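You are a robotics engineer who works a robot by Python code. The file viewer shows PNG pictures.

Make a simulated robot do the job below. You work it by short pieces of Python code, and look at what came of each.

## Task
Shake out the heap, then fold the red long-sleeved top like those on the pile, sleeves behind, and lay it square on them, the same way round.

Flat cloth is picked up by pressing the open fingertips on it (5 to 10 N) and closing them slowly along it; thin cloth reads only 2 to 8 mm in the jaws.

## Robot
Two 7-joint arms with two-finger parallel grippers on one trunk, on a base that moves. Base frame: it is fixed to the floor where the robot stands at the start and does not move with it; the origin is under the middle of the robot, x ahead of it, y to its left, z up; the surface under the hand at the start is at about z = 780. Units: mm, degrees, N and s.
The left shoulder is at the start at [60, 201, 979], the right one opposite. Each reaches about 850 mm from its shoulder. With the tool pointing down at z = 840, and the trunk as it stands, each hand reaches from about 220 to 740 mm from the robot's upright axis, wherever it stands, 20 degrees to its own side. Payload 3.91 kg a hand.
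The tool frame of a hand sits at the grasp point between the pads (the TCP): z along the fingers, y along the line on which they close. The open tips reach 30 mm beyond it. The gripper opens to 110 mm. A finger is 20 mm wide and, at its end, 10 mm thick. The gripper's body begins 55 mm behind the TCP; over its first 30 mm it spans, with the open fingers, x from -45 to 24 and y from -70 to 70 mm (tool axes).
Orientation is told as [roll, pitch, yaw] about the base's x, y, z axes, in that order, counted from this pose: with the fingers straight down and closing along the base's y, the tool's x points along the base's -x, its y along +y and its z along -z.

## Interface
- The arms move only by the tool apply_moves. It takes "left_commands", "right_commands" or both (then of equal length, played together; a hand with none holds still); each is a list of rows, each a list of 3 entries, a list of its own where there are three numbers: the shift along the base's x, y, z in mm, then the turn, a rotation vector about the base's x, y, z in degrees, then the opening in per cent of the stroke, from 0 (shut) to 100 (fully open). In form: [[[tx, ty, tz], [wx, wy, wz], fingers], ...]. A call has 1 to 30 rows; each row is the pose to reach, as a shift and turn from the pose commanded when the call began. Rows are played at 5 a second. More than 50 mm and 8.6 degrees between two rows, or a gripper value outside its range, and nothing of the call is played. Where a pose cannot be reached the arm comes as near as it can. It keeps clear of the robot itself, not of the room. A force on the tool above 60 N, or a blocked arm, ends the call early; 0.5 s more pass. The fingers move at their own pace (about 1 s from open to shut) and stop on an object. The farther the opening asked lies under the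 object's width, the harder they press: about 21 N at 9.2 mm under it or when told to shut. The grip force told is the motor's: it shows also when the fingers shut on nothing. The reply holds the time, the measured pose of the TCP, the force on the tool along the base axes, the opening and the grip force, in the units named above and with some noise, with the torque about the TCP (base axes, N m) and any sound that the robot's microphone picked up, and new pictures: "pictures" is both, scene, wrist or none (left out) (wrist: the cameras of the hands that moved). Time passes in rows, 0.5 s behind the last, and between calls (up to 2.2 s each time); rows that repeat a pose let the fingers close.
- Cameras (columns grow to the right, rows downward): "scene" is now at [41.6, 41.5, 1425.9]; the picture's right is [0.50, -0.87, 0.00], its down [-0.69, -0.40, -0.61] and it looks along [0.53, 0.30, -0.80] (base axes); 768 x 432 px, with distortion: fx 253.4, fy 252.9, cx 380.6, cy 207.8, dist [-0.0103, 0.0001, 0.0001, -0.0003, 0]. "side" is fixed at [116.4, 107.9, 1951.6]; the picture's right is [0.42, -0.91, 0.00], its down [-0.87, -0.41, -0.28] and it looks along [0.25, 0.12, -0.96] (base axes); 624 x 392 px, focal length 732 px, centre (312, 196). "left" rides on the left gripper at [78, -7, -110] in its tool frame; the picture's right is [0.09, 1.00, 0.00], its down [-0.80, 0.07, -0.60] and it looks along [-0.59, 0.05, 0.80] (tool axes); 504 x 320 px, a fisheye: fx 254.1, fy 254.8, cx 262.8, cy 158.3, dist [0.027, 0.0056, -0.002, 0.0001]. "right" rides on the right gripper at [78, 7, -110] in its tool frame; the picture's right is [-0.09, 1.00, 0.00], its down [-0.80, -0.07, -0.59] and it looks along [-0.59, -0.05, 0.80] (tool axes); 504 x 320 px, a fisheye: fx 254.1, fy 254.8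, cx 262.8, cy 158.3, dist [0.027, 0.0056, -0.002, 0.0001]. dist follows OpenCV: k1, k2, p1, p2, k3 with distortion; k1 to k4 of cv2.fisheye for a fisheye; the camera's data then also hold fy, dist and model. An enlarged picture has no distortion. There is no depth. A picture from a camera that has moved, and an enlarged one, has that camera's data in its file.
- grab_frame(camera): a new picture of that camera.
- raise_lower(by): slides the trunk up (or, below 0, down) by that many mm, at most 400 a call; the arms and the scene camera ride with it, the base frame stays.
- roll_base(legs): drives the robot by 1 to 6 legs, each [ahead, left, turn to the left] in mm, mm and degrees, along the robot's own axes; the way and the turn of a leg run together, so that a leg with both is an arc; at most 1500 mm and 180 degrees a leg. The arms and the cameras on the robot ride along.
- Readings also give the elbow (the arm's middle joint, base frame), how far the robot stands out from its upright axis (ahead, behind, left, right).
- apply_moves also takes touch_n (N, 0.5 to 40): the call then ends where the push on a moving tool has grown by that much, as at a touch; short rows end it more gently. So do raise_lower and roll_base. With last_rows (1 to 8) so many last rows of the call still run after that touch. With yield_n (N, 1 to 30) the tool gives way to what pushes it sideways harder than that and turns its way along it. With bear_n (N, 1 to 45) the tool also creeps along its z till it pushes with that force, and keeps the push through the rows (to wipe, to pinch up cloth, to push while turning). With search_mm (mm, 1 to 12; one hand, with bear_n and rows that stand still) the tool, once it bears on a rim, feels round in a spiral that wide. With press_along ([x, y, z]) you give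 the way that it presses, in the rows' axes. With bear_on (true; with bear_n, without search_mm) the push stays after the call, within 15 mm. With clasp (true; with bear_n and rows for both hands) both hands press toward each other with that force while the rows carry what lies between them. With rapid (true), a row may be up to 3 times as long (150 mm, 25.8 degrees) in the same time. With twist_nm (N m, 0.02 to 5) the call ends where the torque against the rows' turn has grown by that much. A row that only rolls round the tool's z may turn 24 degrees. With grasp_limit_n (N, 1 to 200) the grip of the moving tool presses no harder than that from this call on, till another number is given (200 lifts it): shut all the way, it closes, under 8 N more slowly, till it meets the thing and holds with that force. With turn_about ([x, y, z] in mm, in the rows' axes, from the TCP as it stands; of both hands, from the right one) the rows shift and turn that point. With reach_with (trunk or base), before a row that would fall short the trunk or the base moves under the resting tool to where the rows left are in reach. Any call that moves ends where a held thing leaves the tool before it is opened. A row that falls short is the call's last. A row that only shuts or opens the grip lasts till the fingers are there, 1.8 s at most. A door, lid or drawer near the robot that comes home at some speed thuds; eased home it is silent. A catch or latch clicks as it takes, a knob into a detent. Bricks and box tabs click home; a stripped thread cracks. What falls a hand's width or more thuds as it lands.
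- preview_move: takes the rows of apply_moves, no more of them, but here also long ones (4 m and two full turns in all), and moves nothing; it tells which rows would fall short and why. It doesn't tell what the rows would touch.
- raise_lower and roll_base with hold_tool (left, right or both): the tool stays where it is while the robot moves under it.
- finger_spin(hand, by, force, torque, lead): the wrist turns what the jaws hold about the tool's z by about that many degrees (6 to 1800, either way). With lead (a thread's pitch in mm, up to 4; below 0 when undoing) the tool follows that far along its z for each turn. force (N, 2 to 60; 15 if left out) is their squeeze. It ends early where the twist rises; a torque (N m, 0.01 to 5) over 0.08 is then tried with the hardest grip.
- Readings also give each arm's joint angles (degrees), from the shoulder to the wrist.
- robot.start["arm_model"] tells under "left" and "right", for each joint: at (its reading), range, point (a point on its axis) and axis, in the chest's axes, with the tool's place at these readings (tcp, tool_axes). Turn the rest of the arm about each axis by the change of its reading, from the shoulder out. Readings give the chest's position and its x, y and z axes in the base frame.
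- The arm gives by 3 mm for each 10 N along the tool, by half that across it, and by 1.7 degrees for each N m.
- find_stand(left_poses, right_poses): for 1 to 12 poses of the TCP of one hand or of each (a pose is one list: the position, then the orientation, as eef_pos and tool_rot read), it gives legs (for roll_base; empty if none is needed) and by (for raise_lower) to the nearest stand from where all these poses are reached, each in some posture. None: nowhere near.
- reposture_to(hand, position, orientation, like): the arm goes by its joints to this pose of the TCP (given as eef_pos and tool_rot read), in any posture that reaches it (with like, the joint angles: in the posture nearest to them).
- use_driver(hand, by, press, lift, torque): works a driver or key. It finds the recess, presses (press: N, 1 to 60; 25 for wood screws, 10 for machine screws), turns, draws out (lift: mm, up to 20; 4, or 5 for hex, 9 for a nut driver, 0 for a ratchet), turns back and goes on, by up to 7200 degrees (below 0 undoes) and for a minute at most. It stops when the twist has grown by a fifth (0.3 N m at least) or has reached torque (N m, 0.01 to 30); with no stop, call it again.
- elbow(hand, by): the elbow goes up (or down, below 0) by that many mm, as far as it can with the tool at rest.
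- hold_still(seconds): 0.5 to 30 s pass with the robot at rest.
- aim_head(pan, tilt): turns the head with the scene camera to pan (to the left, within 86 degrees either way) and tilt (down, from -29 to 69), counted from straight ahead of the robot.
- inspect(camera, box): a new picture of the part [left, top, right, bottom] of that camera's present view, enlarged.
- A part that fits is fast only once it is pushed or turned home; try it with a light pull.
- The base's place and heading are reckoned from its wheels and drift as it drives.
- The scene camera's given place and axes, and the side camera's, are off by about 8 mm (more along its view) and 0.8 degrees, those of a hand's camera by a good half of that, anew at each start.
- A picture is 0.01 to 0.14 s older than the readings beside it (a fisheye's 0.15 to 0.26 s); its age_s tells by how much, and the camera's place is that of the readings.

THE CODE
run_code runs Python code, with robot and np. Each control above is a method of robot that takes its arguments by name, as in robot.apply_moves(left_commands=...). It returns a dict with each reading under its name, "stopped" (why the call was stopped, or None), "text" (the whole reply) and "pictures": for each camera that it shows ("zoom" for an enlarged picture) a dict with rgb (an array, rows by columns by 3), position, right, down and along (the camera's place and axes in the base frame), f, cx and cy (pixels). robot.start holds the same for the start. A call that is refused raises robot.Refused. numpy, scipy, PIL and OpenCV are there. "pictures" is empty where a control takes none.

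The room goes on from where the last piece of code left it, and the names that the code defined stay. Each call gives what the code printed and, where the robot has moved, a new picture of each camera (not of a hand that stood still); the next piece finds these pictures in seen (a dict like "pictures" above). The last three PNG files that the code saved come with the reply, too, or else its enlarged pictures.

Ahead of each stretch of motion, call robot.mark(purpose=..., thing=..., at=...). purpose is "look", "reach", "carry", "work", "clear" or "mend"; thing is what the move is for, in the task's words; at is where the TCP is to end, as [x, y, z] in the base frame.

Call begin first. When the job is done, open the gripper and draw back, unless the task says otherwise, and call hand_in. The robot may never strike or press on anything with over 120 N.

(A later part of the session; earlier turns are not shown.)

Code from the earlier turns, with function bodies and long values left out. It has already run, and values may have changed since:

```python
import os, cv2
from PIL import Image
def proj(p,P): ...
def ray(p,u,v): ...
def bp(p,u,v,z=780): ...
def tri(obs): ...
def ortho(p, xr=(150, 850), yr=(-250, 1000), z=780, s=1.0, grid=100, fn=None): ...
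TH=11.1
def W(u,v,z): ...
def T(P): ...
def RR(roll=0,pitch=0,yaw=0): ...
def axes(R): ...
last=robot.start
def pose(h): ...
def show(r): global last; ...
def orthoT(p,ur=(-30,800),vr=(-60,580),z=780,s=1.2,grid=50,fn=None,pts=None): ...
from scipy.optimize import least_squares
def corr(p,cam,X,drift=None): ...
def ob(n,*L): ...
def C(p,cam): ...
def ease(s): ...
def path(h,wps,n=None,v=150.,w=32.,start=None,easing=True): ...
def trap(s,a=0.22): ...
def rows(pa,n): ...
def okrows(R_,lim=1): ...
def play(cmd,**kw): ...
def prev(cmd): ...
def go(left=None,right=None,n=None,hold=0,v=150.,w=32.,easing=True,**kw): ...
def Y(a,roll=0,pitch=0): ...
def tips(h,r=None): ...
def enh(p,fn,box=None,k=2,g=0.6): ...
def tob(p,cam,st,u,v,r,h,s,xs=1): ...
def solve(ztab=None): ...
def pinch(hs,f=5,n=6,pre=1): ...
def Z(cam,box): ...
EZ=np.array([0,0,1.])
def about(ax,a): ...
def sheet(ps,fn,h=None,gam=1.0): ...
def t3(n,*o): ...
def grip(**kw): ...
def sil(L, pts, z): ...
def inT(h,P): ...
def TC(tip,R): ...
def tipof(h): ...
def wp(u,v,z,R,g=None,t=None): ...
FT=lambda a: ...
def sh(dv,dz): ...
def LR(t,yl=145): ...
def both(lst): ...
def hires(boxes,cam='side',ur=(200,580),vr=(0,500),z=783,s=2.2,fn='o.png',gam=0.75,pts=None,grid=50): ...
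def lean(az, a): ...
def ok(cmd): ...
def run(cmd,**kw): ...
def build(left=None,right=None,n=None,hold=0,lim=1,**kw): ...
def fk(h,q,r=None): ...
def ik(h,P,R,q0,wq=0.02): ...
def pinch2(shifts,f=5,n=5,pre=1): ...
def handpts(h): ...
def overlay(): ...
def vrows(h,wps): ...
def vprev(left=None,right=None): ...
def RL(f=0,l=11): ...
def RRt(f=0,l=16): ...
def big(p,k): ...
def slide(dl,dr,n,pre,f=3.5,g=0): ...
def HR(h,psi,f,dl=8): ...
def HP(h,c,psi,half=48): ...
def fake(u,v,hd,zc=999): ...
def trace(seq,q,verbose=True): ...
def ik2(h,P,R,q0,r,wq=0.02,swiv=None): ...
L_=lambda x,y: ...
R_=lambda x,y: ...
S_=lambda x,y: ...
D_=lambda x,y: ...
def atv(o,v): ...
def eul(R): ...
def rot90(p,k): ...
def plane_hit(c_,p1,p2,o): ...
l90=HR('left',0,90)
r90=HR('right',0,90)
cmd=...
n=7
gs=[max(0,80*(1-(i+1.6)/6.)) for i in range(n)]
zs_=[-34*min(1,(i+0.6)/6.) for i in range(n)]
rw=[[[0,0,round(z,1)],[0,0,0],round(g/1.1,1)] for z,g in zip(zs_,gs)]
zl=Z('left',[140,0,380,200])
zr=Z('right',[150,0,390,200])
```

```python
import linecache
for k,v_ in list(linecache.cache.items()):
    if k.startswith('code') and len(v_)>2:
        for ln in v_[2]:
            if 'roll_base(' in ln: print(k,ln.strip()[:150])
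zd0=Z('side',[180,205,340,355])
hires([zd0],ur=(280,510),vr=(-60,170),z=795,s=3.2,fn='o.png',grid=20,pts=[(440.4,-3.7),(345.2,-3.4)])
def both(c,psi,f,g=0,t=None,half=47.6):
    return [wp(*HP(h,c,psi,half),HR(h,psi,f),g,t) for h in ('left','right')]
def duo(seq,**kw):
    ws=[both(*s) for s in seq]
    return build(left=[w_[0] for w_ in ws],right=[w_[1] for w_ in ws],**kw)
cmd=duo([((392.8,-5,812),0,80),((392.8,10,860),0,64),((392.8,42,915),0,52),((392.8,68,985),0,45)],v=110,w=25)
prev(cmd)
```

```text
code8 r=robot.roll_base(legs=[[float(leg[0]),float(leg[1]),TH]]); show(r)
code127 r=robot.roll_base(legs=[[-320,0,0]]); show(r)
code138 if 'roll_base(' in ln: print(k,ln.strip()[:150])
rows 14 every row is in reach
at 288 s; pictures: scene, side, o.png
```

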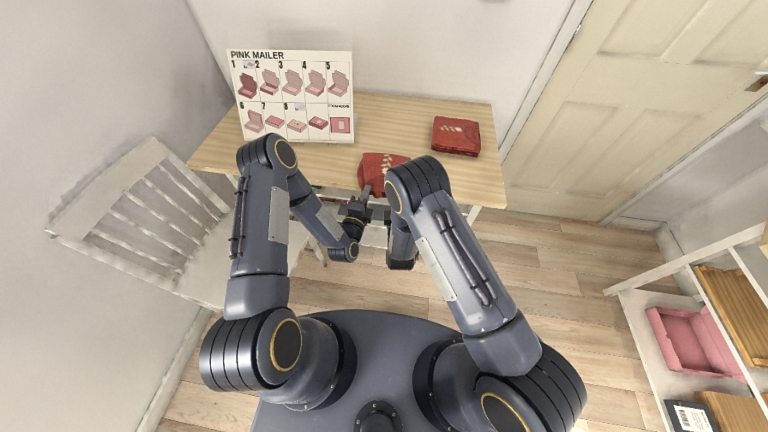

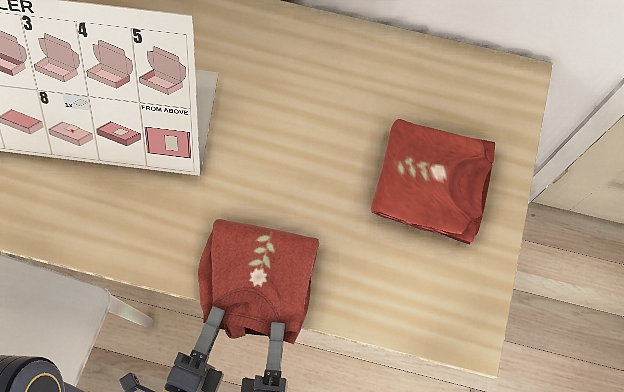

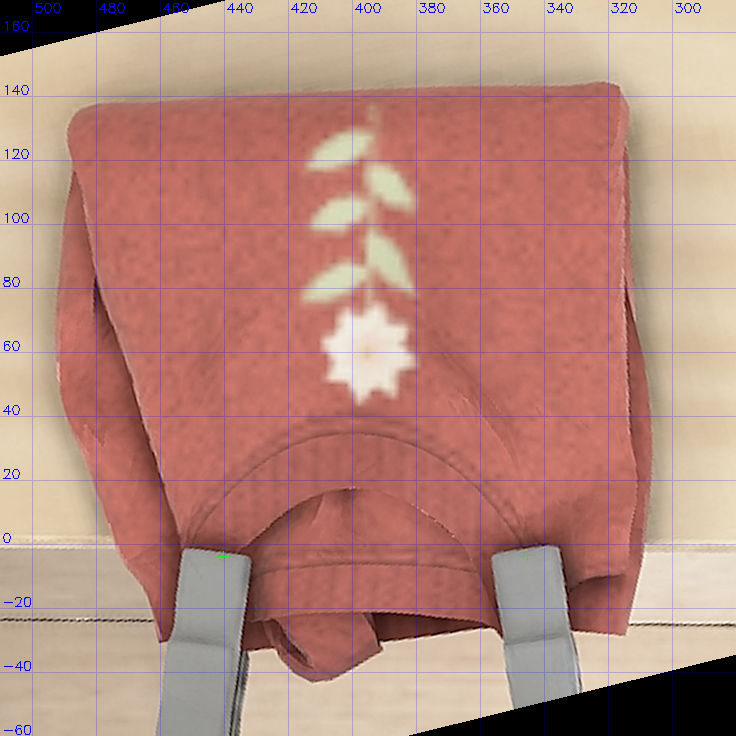

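```python
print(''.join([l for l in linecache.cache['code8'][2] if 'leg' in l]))
robot.mark(purpose='carry',thing='folded red top to the pile',at=list(TC(W(104,240,824),HR('left',90,60))))
r=run(cmd)
print(T(tipof('left')),T(tipof('right')))
zl=Z('left',[60,0,400,200]); zr=Z('right',[130,0,470,200]); sheet([big(zl,1.4),big(zr,1.4)],'l.png',gam=0.65)
sheet([Z('side',[160,170,360,355]),Z('scene',[320,80,440,200])],'s.png',gam=0.7)
```

```text
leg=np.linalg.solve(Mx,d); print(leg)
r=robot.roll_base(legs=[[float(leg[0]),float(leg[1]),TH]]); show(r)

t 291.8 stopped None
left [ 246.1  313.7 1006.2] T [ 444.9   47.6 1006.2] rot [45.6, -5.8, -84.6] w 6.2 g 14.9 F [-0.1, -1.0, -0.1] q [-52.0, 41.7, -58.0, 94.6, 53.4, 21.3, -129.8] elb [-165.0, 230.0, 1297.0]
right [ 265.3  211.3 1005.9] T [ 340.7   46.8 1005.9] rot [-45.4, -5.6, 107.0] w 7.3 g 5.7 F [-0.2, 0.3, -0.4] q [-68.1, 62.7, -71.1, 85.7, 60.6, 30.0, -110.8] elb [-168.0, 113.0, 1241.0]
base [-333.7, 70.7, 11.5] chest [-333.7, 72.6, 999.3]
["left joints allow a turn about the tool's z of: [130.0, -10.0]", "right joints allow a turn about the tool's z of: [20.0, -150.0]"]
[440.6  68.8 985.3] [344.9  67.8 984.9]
at 292 s; pictures: scene, right, left, side, l.png, s.png
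```

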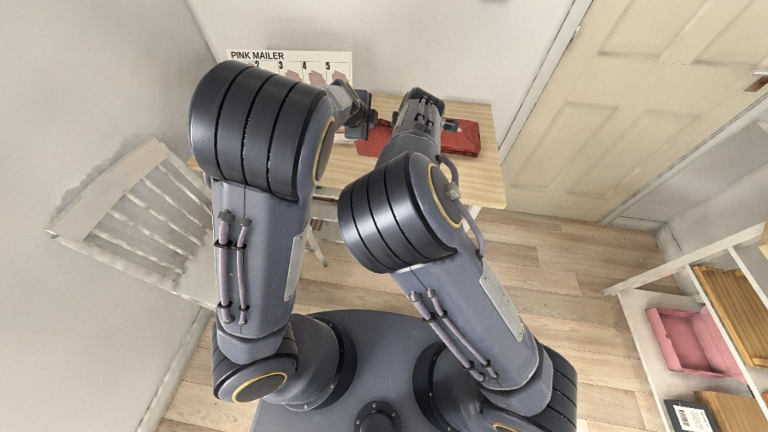

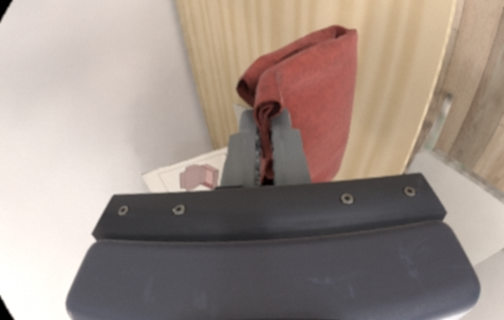

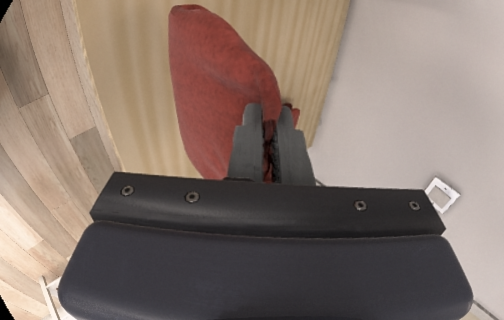

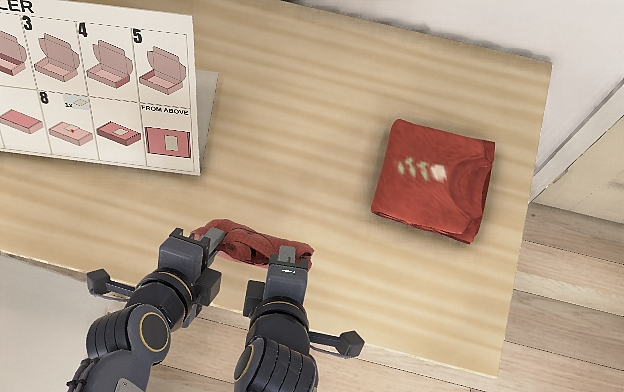

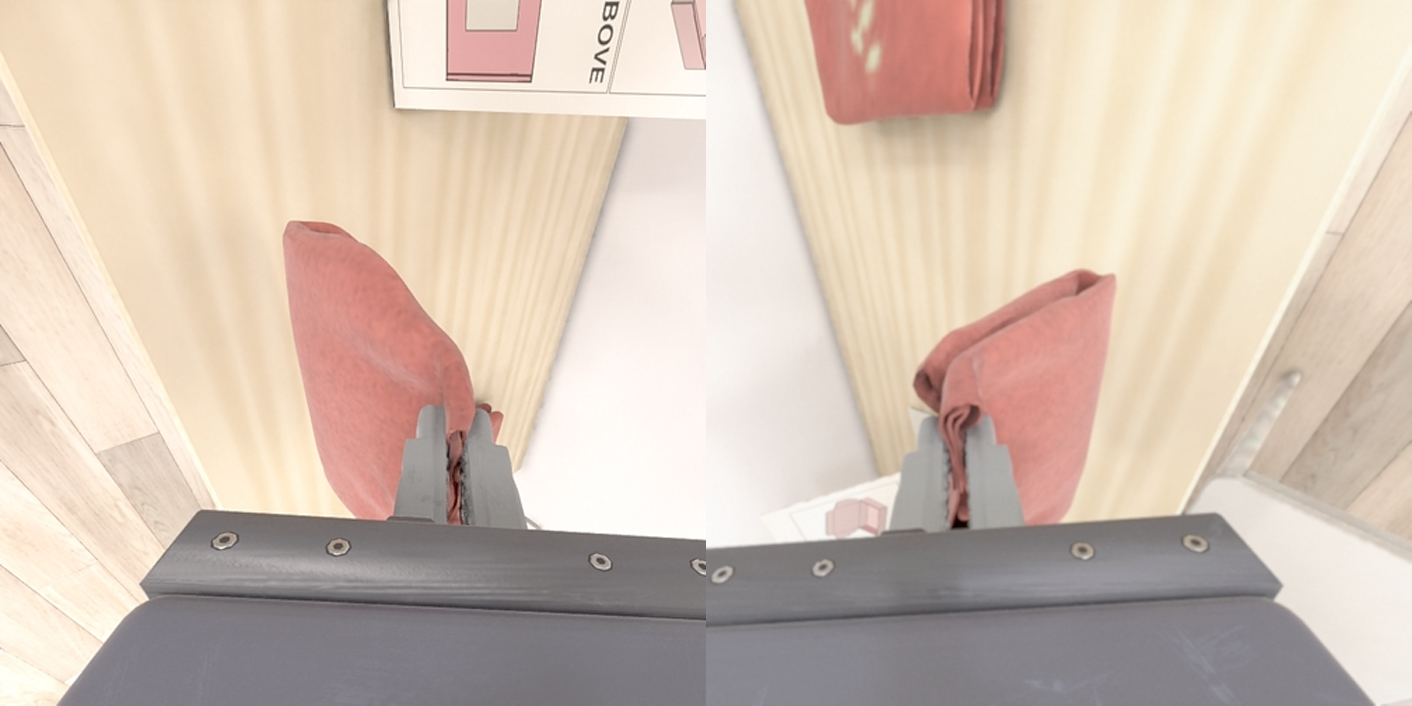

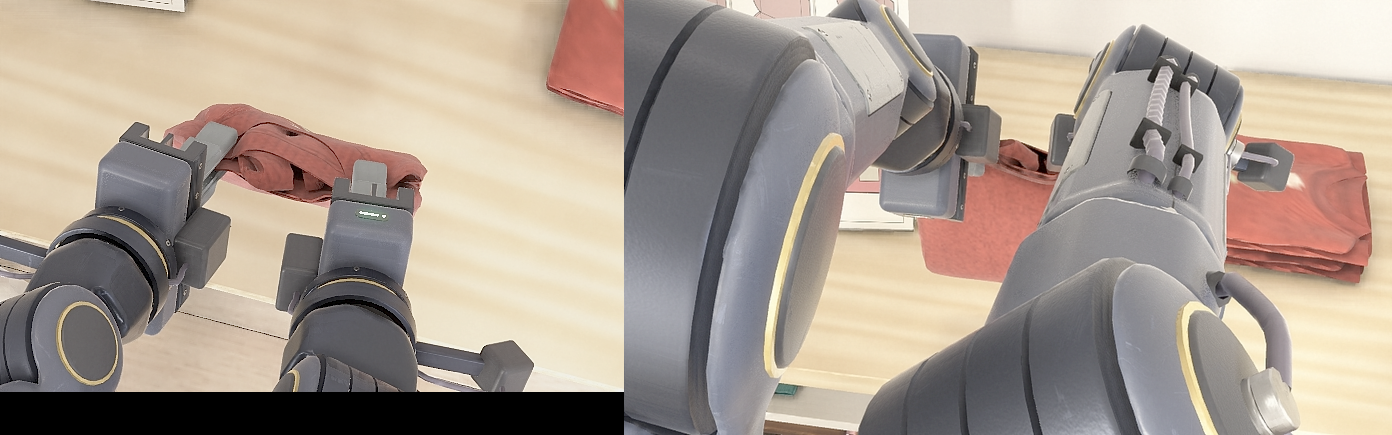

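```python
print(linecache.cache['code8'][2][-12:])
def cur_stand():
    x,y,hd=last['robot x, y, heading']; t=T([x,y,0]); return t[0],t[1],hd-TH
print(cur_stand())
def remap(w_,st):
    u0,v0,h0=cur_stand(); Rz=about(EZ,h0-st[2])
    return (W(u0,v0,0)+Rz.apply(w_[0]-W(st[0],st[1],0)),Rz*w_[1])+tuple(w_[2:])
def after(st):
    u0,v0,h0=cur_stand(); c=(tipof('left')+tipof('right'))/2
    return T(W(st[0],st[1],0)+about(EZ,st[2]-h0).apply(c-W(u0,v0,0)))
def lay_seq(st):
    c=after(st)
    mid=((c[0]+230)/2-10,(c[1]+290)/2+20,988)
    return [(mid,(st[2]+90)/2,45),((228,290,985),90,45),((222,290,958),90,45),((185,290,925),90,47),((140,290,885),90,52),((102,290,824),90,60),((50,290,840),90,55)]
for st in [(-150,-200,55),(-200,-130,62),(-100,-250,48),(-230,-60,68)]:
    ws=[both(*s) for s in lay_seq(st)]
    ws=[[remap(x,st) for x in w_] for w_ in ws]
    cmd=build(left=[w_[0] for w_ in ws],right=[w_[1] for w_ in ws],n=30)
    print(st,after(st)); prev(cmd)
```

```text
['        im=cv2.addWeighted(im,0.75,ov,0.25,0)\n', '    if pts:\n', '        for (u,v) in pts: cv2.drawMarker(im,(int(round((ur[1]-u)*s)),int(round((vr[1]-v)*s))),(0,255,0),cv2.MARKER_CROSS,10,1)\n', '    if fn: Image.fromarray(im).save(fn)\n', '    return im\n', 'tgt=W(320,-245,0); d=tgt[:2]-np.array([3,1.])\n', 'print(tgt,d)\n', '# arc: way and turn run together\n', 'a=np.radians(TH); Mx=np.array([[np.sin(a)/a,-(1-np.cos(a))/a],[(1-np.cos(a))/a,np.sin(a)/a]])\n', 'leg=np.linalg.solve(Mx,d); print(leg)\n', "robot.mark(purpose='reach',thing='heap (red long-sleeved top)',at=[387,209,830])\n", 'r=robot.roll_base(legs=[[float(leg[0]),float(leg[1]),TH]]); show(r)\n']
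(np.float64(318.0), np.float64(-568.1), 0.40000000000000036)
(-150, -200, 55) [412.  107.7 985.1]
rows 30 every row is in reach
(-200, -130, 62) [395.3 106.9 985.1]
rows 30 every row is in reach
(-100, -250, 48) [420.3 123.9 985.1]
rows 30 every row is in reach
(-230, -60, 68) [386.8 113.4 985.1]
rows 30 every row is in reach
at 293 s; pictures: scene, side
```

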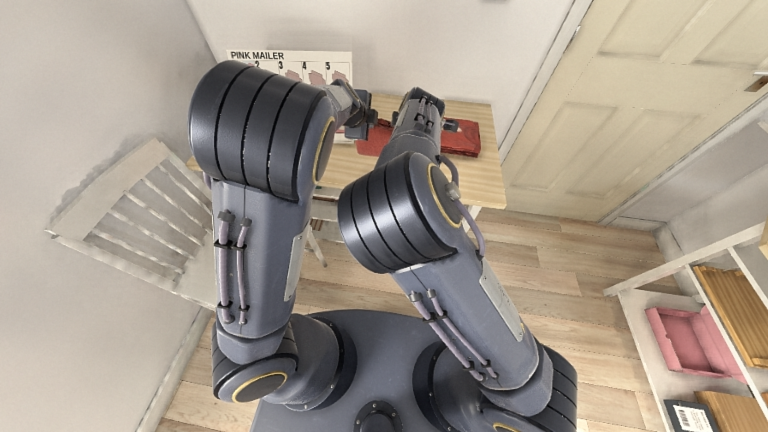

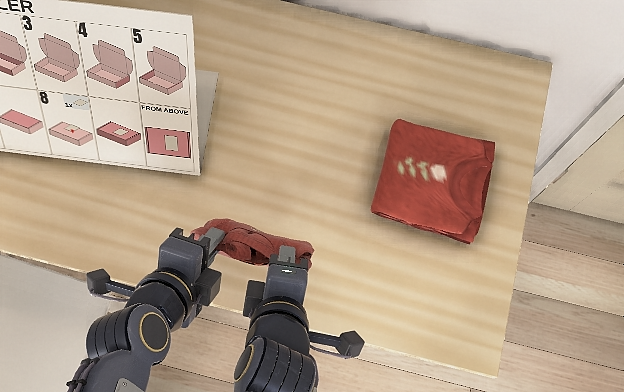

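```python
st=(-200,-130,62); u0,v0,h0=cur_stand()
dd=about(EZ,-(TH+h0)).apply(W(st[0],st[1],0)-W(u0,v0,0))[:2]
th=np.radians(st[2]-h0); Mx=np.array([[np.sin(th)/th,-(1-np.cos(th))/th],[(1-np.cos(th))/th,np.sin(th)/th]])
leg=np.linalg.solve(Mx,dd); print(dd,leg)
robot.mark(purpose='carry',thing='folded red top to the pile',at=list(TC(W(104,240,824),HR('left',90,60))))
r=robot.roll_base(legs=[[float(leg[0]),float(leg[1]),float(st[2]-h0)]]); show(r)
print(cur_stand(),T(tipof('left')),T(tipof('right')))
```

```text
[ 434.47303098 -521.04586684] [ 111.69957521 -703.41824393]
t 297.4 stopped None
left [ 268.8  276.5 1005.9] T [ 404.    62.7 1005.9] rot [45.6, -5.7, -24.4] w 5.9 g 14.7 F [1.0, -0.2, -0.2] q [-52.0, 41.6, -58.0, 94.6, 53.3, 21.3, -129.8] elb [137.0, -122.0, 1297.0]
right [ 367.1  242.6 1005.7] T [ 351.8  152.7 1005.7] rot [-45.4, -5.6, 167.2] w 7.0 g 5.5 F [-0.3, 0.2, -0.3] q [-68.0, 62.8, -71.1, 85.6, 60.6, 30.0, -110.7] elb [237.0, -183.0, 1240.0]
base [187.7, -349.0, 71.5] chest [190.1, -346.5, 999.3]
(np.float64(-194.2), np.float64(-137.3), 60.4) [420.2  76.9 985. ] [372.1 159.5 984.7]
at 297 s; pictures: scene, right, left, side
```

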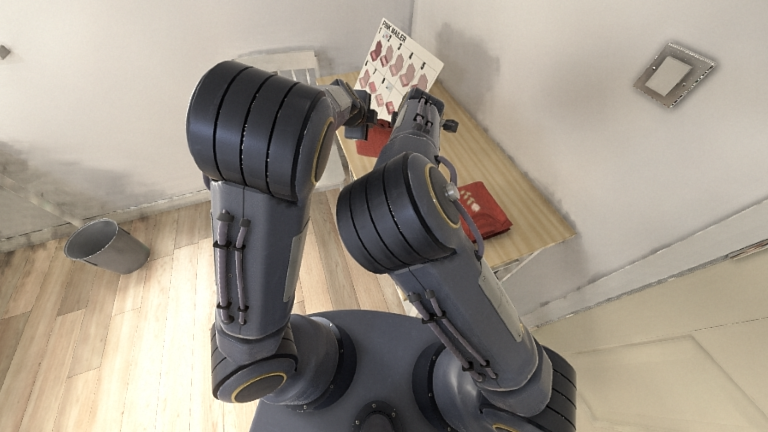

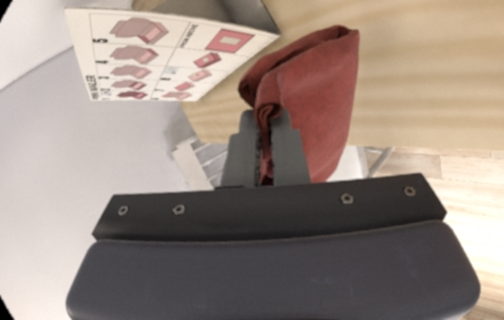

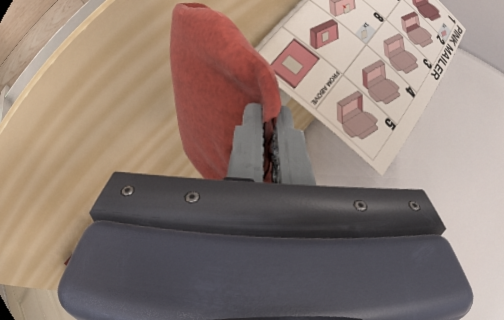

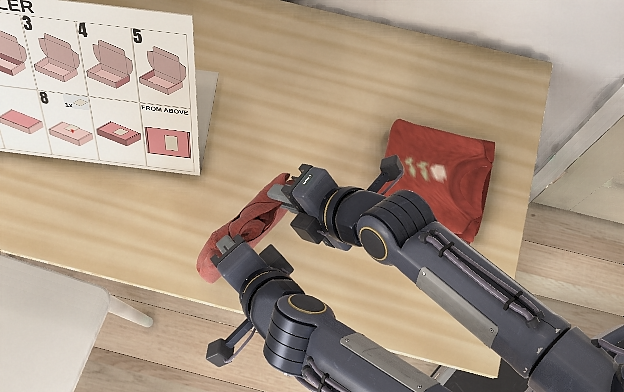

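```python
zs=Z('scene',[440,165,600,270]); zl=Z('left',[150,0,450,200]); zr=Z('right',[160,0,460,200])
cs_=C(zs,'scene'); cl_=C(zl,'left'); cr_=C(zr,'right')
# reference points from the side camera (fixed)
zp=Z('side',[480,40,590,180]); cp_=C(zp,'side'); zq=Z('side',[150,120,240,200]); cq_=C(zq,'side')
sheet([zp,zq],'d.png',gam=0.7)
def mark(p,c_,pts,col=(0,255,0)):
    im=p['rgb'].copy()
    for P_ in pts:
        x,y=proj(c_,W(*P_))
        if abs(x)<3000 and abs(y)<3000: cv2.circle(im,(int(round(x)),int(round(y))),2,col,-1)
    return dict(rgb=im)
ref=[(537,205,781)]+[(u_,1,779.5) for u_ in range(0,900,50)]+[(0,v_,779.5) for v_ in range(0,551,50)]+[(72,370,808),(232,373,808),(245,205,808),(78,195,808)]
sheet([mark(zs,cs_,ref)],'s.png',gam=0.7); sheet([big(mark(zl,cl_,ref),1.4),big(mark(zr,cr_,ref),1.4)],'l.png',gam=0.7)
```

```text
at 300 s; pictures: d.png, s.png, l.png
```

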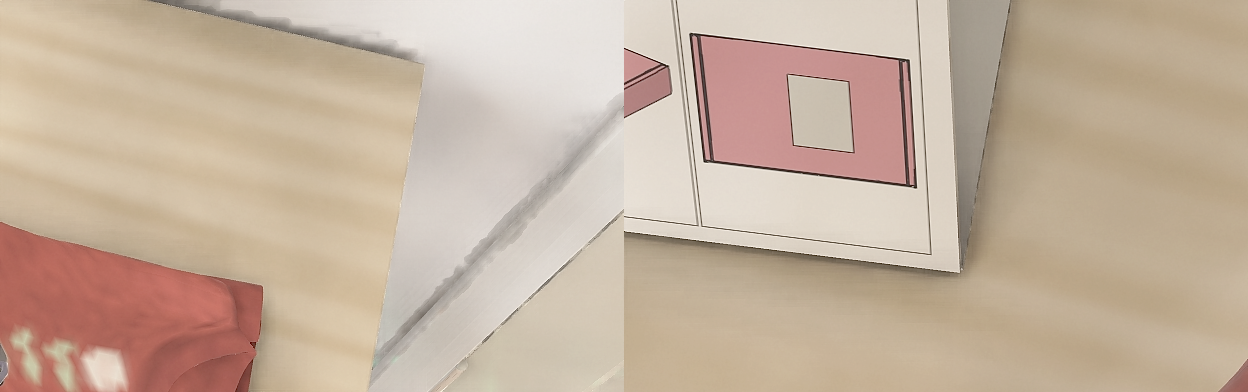

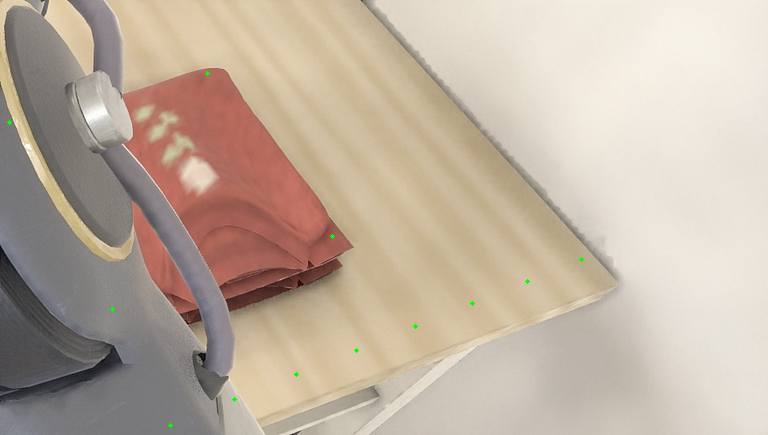

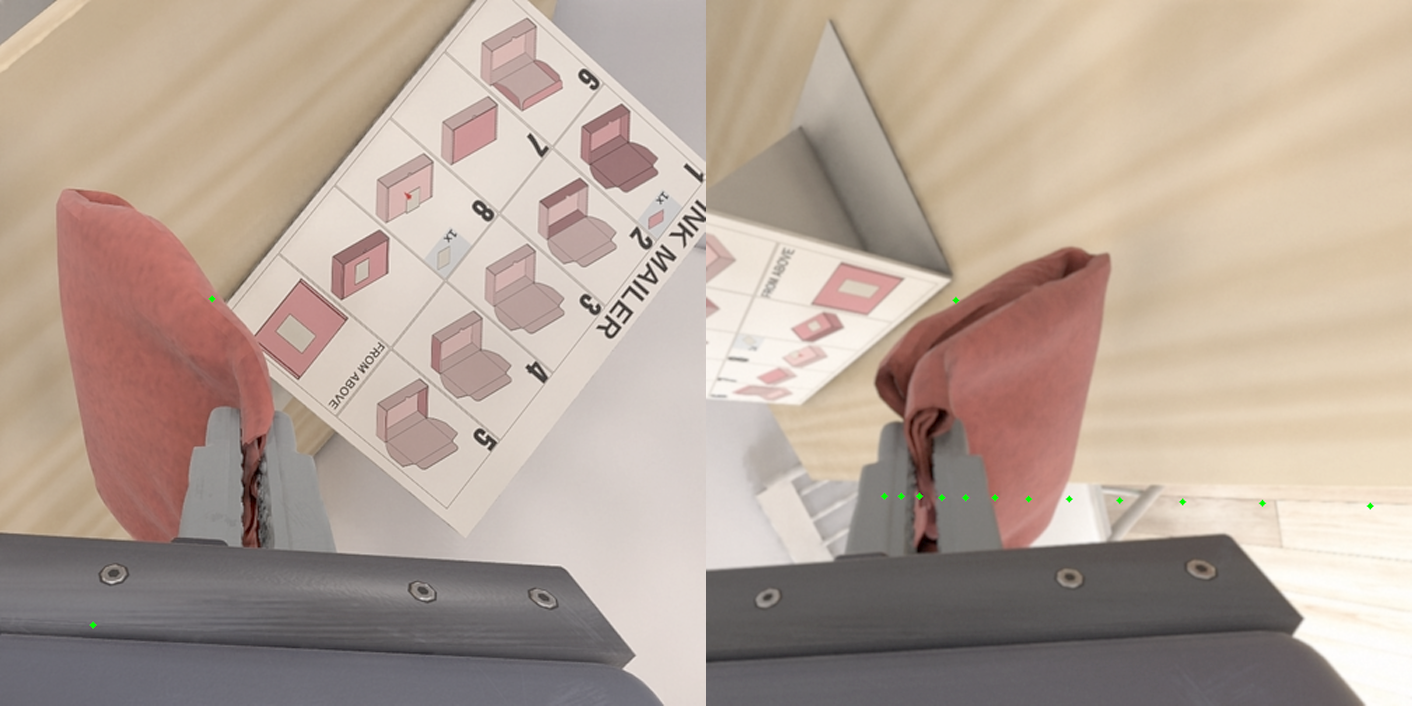

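```python
print(zp['position'],zd0['position'])
tc=T(bp(cp_,424,65,779.5)); pc=T(bp(cp_,263,286,803)); sf=T(bp(cq_,961-624,271,781))
print('true',tc,pc,sf)
obs=[(tc,T(bp(cs_,618,287,779.5))),(pc,T(bp(cs_,353,247,803))),(sf,T(bp(cr_,(951-706)/1.4,277/1.4,781))),(np.array([559,397,781]),T(bp(cr_,(831-706)/1.4,19/1.4,781)))]
for o in obs: print(o[0],o[1],o[1]-o[0])
fe=[T(bp(cr_,(x-706)/1.4,485/1.4,779.5)) for x in (1120,1400)]; re_=T(bp(cs_,260,425,779.5)); print(fe,re_)
def toTrue(x,P_):
    a_=np.radians(x[2]); M=np.array([[np.cos(a_),np.sin(a_)],[-np.sin(a_),np.cos(a_)]]); c0=np.array([200,280.])
    return M@(P_[:2]-c0)+c0+x[:2]
def resid(x):
    rr=[]
    for t_,o_ in obs: rr+=list(toTrue(x,o_)-t_[:2])
    rr+=[toTrue(x,p_)[1]-1.5 for p_ in fe]; rr.append(toTrue(x,re_)[0])
    return np.array(rr)
sol=least_squares(resid,[0,0,0]); print(sol.x,np.round(sol.fun,1))
```

```text
[ 116.4  107.9 1951.6] [ 116.4  107.9 1951.6]
true [ -8.5 555.4 779.5] [ 68.8 374.2 803. ] [536.1 205.5 781. ]
[ -8.5 555.4 779.5] [-27.8 557.2 779.5] [-19.3   1.8   0. ]
[ 68.8 374.2 803. ] [ 60.7 382.2 803. ] [-8.1  8.   0. ]
[536.1 205.5 781. ] [532.4 222.  781. ] [-3.7 16.5  0. ]
[559 397 781] [546.5 411.7 781. ] [-12.5  14.7   0. ]
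[array([444.9,  16. , 779.5]), array([287.5,  14.4, 779.5])] [-21.3 255.8 779.5]
[11.13878519 -9.09314943  1.23271117] [ -2.1  -2.5   5.3   1.9   6.1   0.3   1.4  -1.9   0.2   2.  -10.6]
at 300 s; pictures: none, as the robot has not moved
```

```python
robot.mark(purpose='carry',thing='folded red top to the pile',at=list(TC(W(97,252,824),HR('left',90,60))))
cmd=duo([((305,222,988),75,45),((218,300,985),90,45)],v=130,w=25)
r=run(cmd)
print(T(tipof('left')),T(tipof('right')))
```

```text
t 304.6 stopped None
left [ 490.9  108.3 1006.8] T [ 196.2  248.3 1006.8] rot [45.2, -5.6, 5.1] w 5.9 g 14.7 F [1.2, -0.4, 0.5] q [-81.3, 71.2, -62.0, 71.3, 3.3, 49.3, -21.5] elb [280.0, -264.0, 1211.0]
right [ 592.   128.6 1005.7] T [ 196.6  351.4 1005.7] rot [-45.3, -5.8, -163.3] w 7.0 g 5.7 F [-0.5, -0.2, 0.0] q [-20.9, 27.1, -41.3, 92.1, 52.7, 46.5, -172.2] elb [494.0, -235.0, 1302.0]
base [187.5, -349.0, 71.5] chest [191.7, -347.4, 999.8]
["left joints allow a turn about the tool's z of: [180.0, -120.0]", "right joints allow a turn about the tool's z of: [180.0, 0.0]"]
[217.1 252.6 985.8] [217.6 347.2 984.7]
at 305 s; pictures: scene, right, left, side
```

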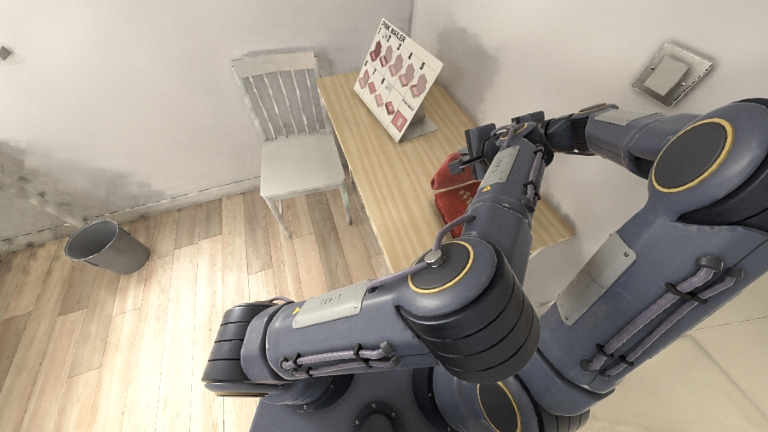

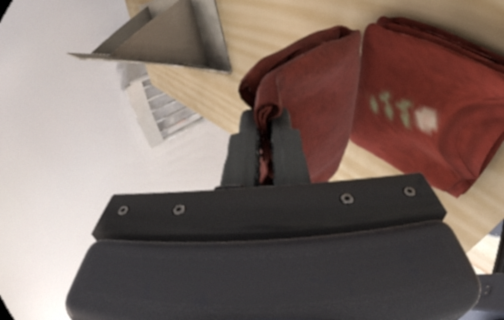

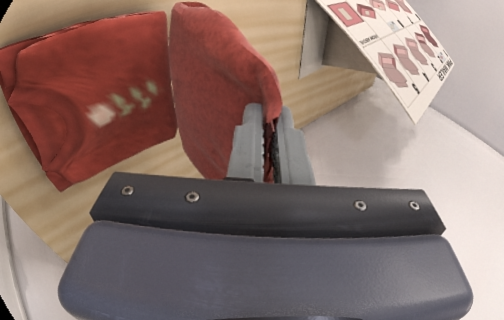

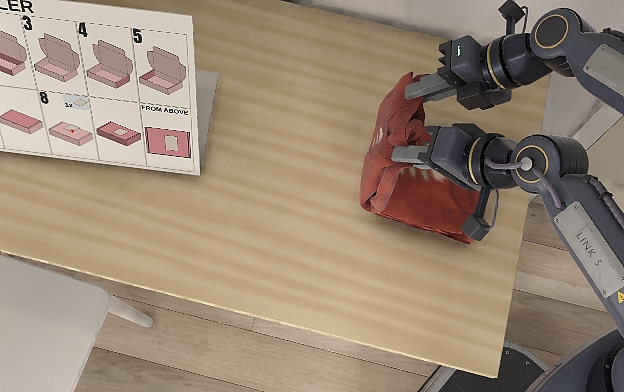

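```python
zl=Z('left',[0,0,250,200]); zr=Z('right',[290,0,504,200])
cl_=C(zl,'left'); cr_=C(zr,'right')
sheet([big(zl,1.5),big(zr,1.5)],'l.png',gam=0.65)
i1=hires([zl],cam='left',ur=(30,290),vr=(170,420),z=811,s=2.8,fn='o2.png',grid=20)
i2=hires([zr],cam='right',ur=(30,290),vr=(170,420),z=811,s=2.8,fn='o2.png',grid=20)
Image.fromarray(np.hstack([i1,i2])).save('o2.png')
```

```text
at 305 s; pictures: l.png, o2.png
```

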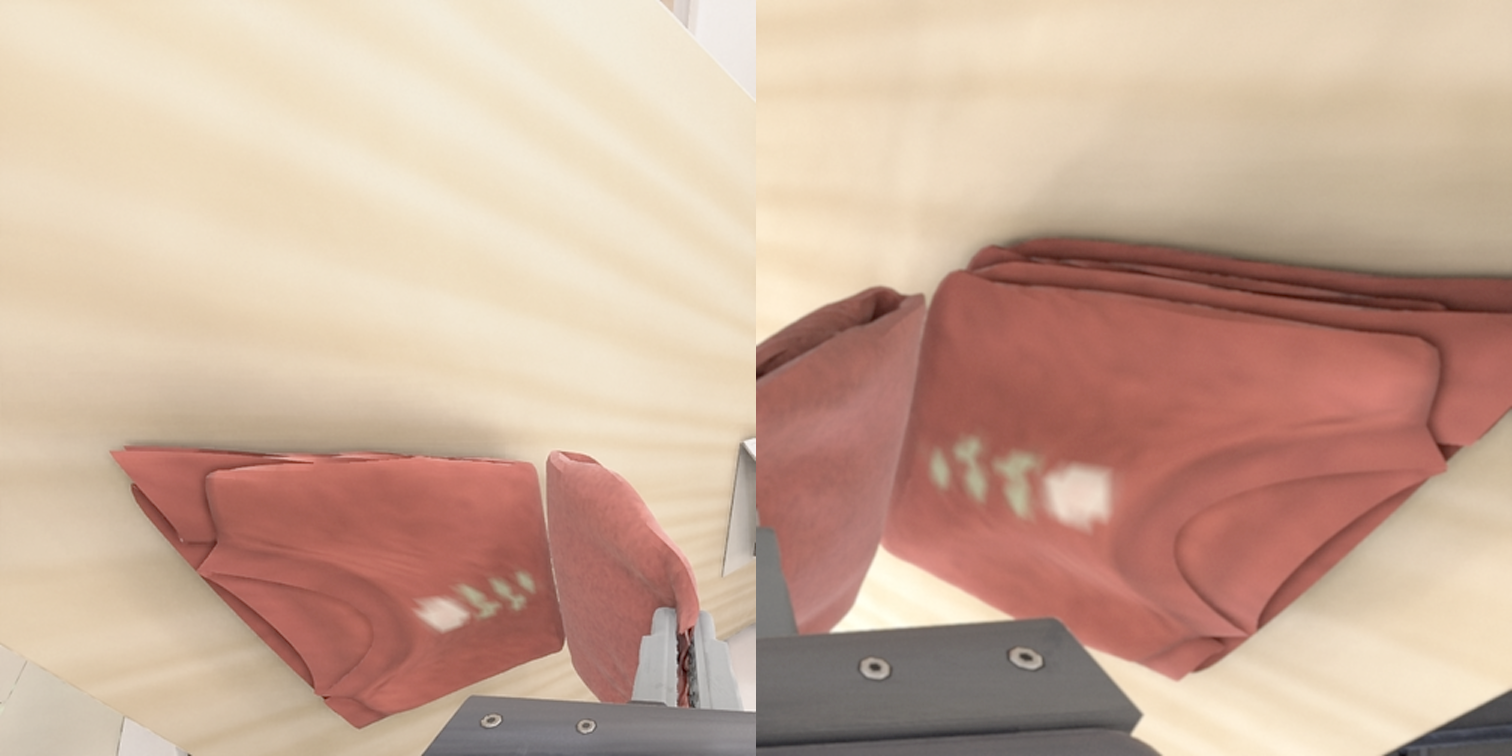

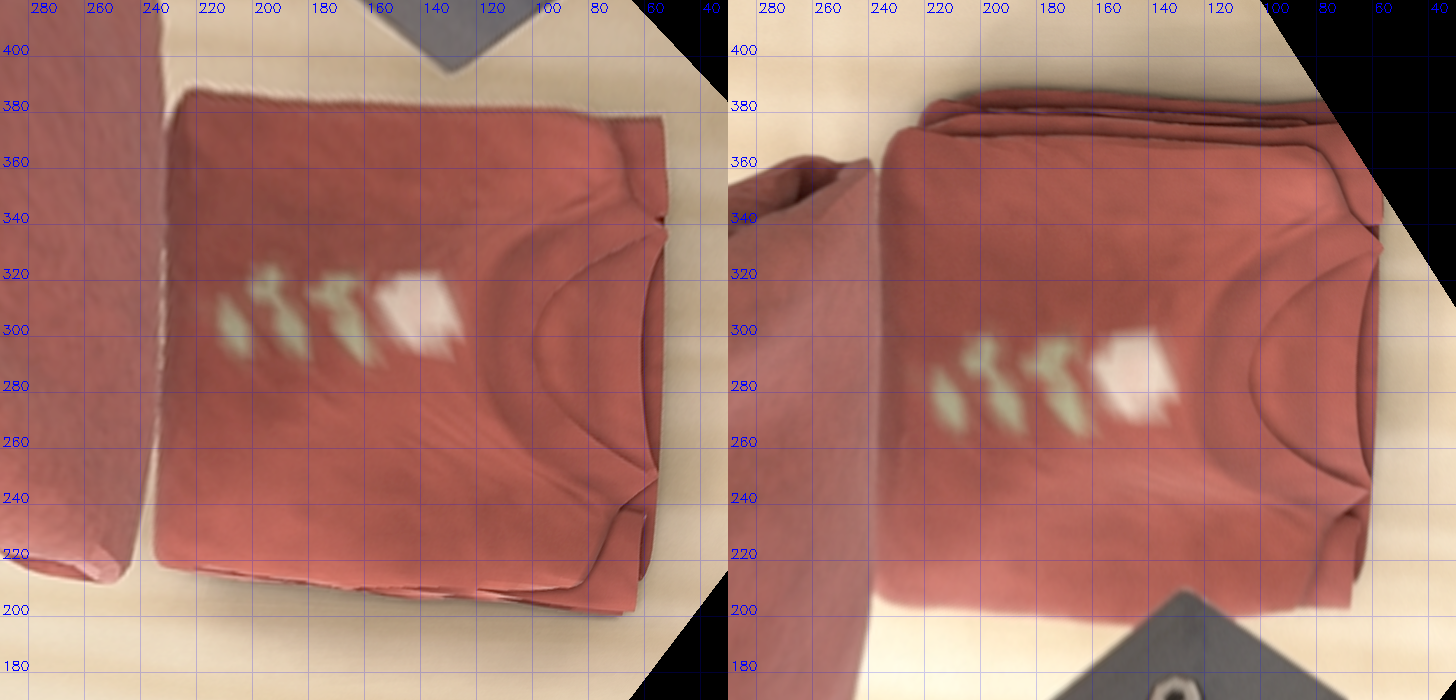

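```python
def fromO(c_,x,y,off=0):
    u_=290-(x-off)/2.8; v_=420-y/2.8; return (c_,*proj(c_,W(u_,v_,811)))
prs={'flower':((420,310),(1134,377)),'leaf1':((234,328),(948,402)),'leaf2':((268,290),(987,360)),'leaf3':((340,294),(1056,366)),'neck in':((535,352),(1250,375)),'collar far':((667,237),(1382,247)),'collar near':((658,478),(1369,492)),'hem near':((635,611),(1351,607)),'fold far':((188,90),(905,129)),'fold near':((160,563),(880,598)),'sh far':((605,115),(1315,148))}
for n,(l,rr) in prs.items(): t3(n,fromO(cl_,*l),fromO(cr_,*rr,728))
print(T(cl_['position']),T(cr_['position']))
zl2=Z('left',[150,0,300,200]); zr2=Z('right',[230,10,380,200]); zd=Z('side',[345,60,505,230])
sheet([big(zl2,1.4),big(zr2,1.4)],'l.png',gam=0.65); sheet([zd,Z('scene',[420,135,500,245])],'d.png',gam=0.65)
```

```text
flower [140.7 297.7 831.5] [2.4 2.4]
leaf1 [201.2 291.  833.4] [2.3 2.3]
leaf2 [189.6 303.9 832.3] [1.6 1.6]
leaf3 [166.4 302.2 832.9] [2.1 2.1]
neck in [101.8 290.4 818.4] [2.3 2.3]
collar far [ 54.9 332.9 814.2] [2.2 2.2]
collar near [ 59.2 247.4 815.8] [2.9 2.9]
hem near [ 65.1 201.9 810. ] [2.1 2.1]
fold far [219.7 377.4 823.7] [1.8 1.8]
fold near [229.5 216.6 821.8] [1.3 1.3]
sh far [ 78.8 369.9 821.3] [3.1 3.1]
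[ 117.   159.  1073.3] [ 120.9  441.7 1073.3]
at 305 s; pictures: l.png, d.png
```

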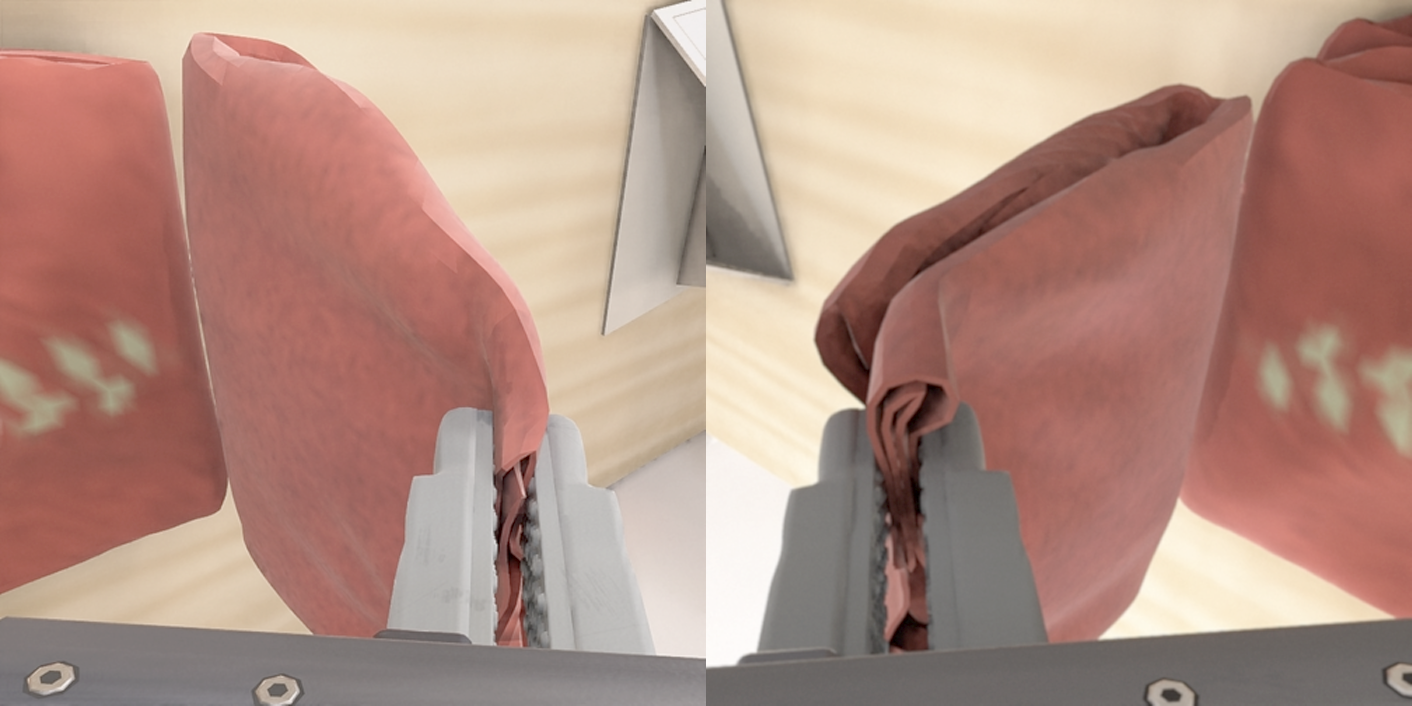

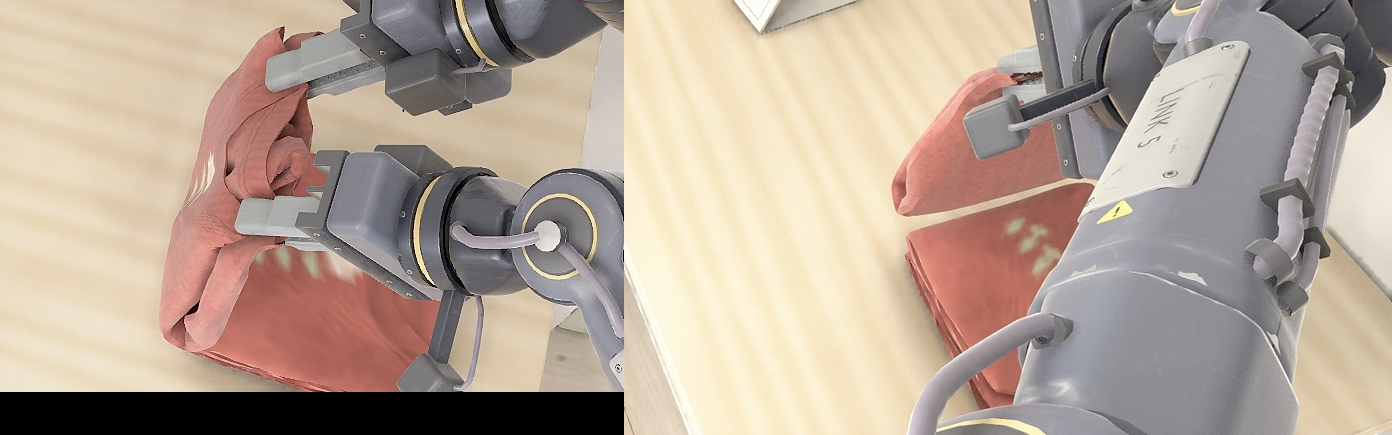

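```python
cl2=C(zl2,'left'); cr2=C(zr2,'right'); zs2=Z('scene',[420,135,500,245]); cs2=C(zs2,'scene')
t3('near corner',(cl2,190/1.4,38/1.4),(cs2,902-624,214))
t3('pile near fold corner',(cl2,148/1.4,62/1.4),(cs2,908-624,236))
t3('far corner',(cr2,(1249-706)/1.4,98/1.4),(cl2,245/1.4,540/1.4))
for z in (835,845,855):
    print(z,[T(bp(cl2,x/1.4,y/1.4,z)).tolist() for x,y in ((184,60),(190,220),(218,420),(244,540))],[T(bp(cr2,(x-706)/1.4,y/1.4,z)).tolist() for x,y in ((1251,100),(1225,290),(1185,470),(1145,585))])
    print('  S',[T(bp(cs2,x-624,y,z)).tolist() for x,y in ((902,215),(990,198),(1060,180))])
```

```text
near corner [230.5 204.8 848.7] [1.5 1.5]
pile near fold corner [231.8 216.9 815.5] [0.8 0.8]
far corner [218.4 375.4 850.9] [2.7 2.7]
835 [[232.9, 213.1, 835.0], [225.6, 255.1, 835.0], [221.4, 327.5, 835.0], [222.0, 389.4, 835.0]] [[228.0, 369.9, 835.0], [224.8, 316.1, 835.0], [226.7, 243.2, 835.0], [234.9, 174.6, 835.0]]
  S [[240.3, 211.5, 835.0], [230.5, 283.6, 835.0], [226.6, 345.0, 835.0]]
845 [[228.0, 210.8, 845.0], [221.1, 251.0, 845.0], [217.0, 320.4, 845.0], [217.6, 379.8, 845.0]] [[223.5, 372.9, 845.0], [220.5, 321.4, 845.0], [222.2, 251.6, 845.0], [230.1, 185.8, 845.0]]
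  S [[233.7, 206.0, 845.0], [224.2, 277.0, 845.0], [220.3, 337.3, 845.0]]
855 [[223.2, 208.5, 855.0], [216.5, 247.0, 855.0], [212.7, 313.3, 855.0], [213.2, 370.1, 855.0]] [[219.0, 375.9, 855.0], [216.1, 326.6, 855.0], [217.8, 259.9, 855.0], [225.3, 197.0, 855.0]]
  S [[227.2, 200.6, 855.0], [217.8, 270.3, 855.0], [214.0, 329.5, 855.0]]
at 305 s; pictures: 517_zoom.png
```

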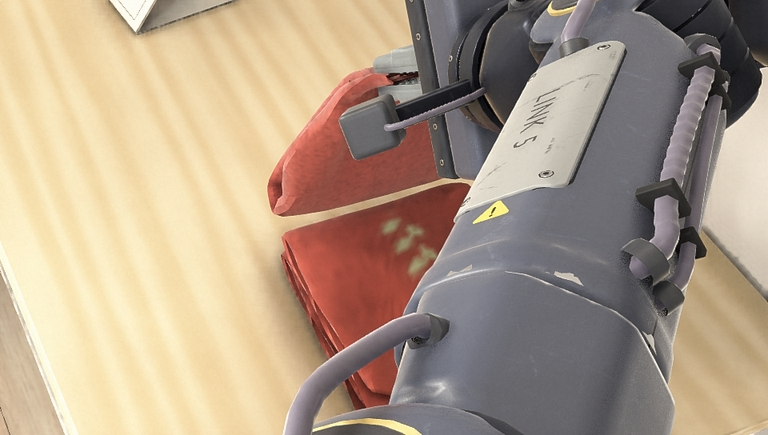

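```python
robot.mark(purpose='carry',thing='folded red top onto the pile',at=list(TC(W(*HP('left',(89,294.5,838),87)),HR('left',87,68))))
seq1=[((224,305,975),90,45),((223,305,964),89.5,45),((204,303,954),89,46),((175,300.5,935),88,48)]
seq2=[((145,298,910),87.5,52),((118,296,882),87,57),((100,295,857),87,63),((89,294.5,838),87,68)]
prev(duo(seq1+seq2+[((45,292,845),87,62),((10,290,875),87,55)],n=30))
r=run(duo(seq1,v=60,w=15))
print(T(tipof('left')),T(tipof('right')))
zl=Z('left',[20,0,330,220]); zr=Z('right',[200,0,504,220]); sheet([big(zl,1.4),big(zr,1.4)],'l.png',gam=0.65)
sheet([Z('side',[345,85,515,255]),Z('scene',[420,145,500,255])],'d.png',gam=0.65)
```

```text
rows 30 every row is in reach
t 307.6 stopped None
left [498.8  68.  954.4] T [155.1 248.3 954.4] rot [48.2, -5.3, 3.5] w 5.9 g 15.0 F [1.5, -0.3, 0.8] q [-87.9, 77.4, -61.8, 78.2, 3.9, 43.0, -15.2] elb [291.0, -306.0, 1182.0]
right [600.7  84.2 955.5] T [151.4 351.4 955.5] rot [-48.1, -5.1, -165.1] w 7.0 g 5.1 F [-0.6, 0.0, 0.1] q [29.1, 21.0, 16.2, 104.8, 35.5, 26.5, -171.6] elb [588.0, -307.0, 1276.0]
base [187.5, -349.0, 71.5] chest [192.0, -347.8, 999.3]
["left joints allow a turn about the tool's z of: [190.0, -90.0]", "right joints allow a turn about the tool's z of: [360.0, -80.0]"]
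[177.  253.1 934.5] [173.5 348.2 935.5]
at 308 s; pictures: scene, right, left, side, l.png, d.png
```

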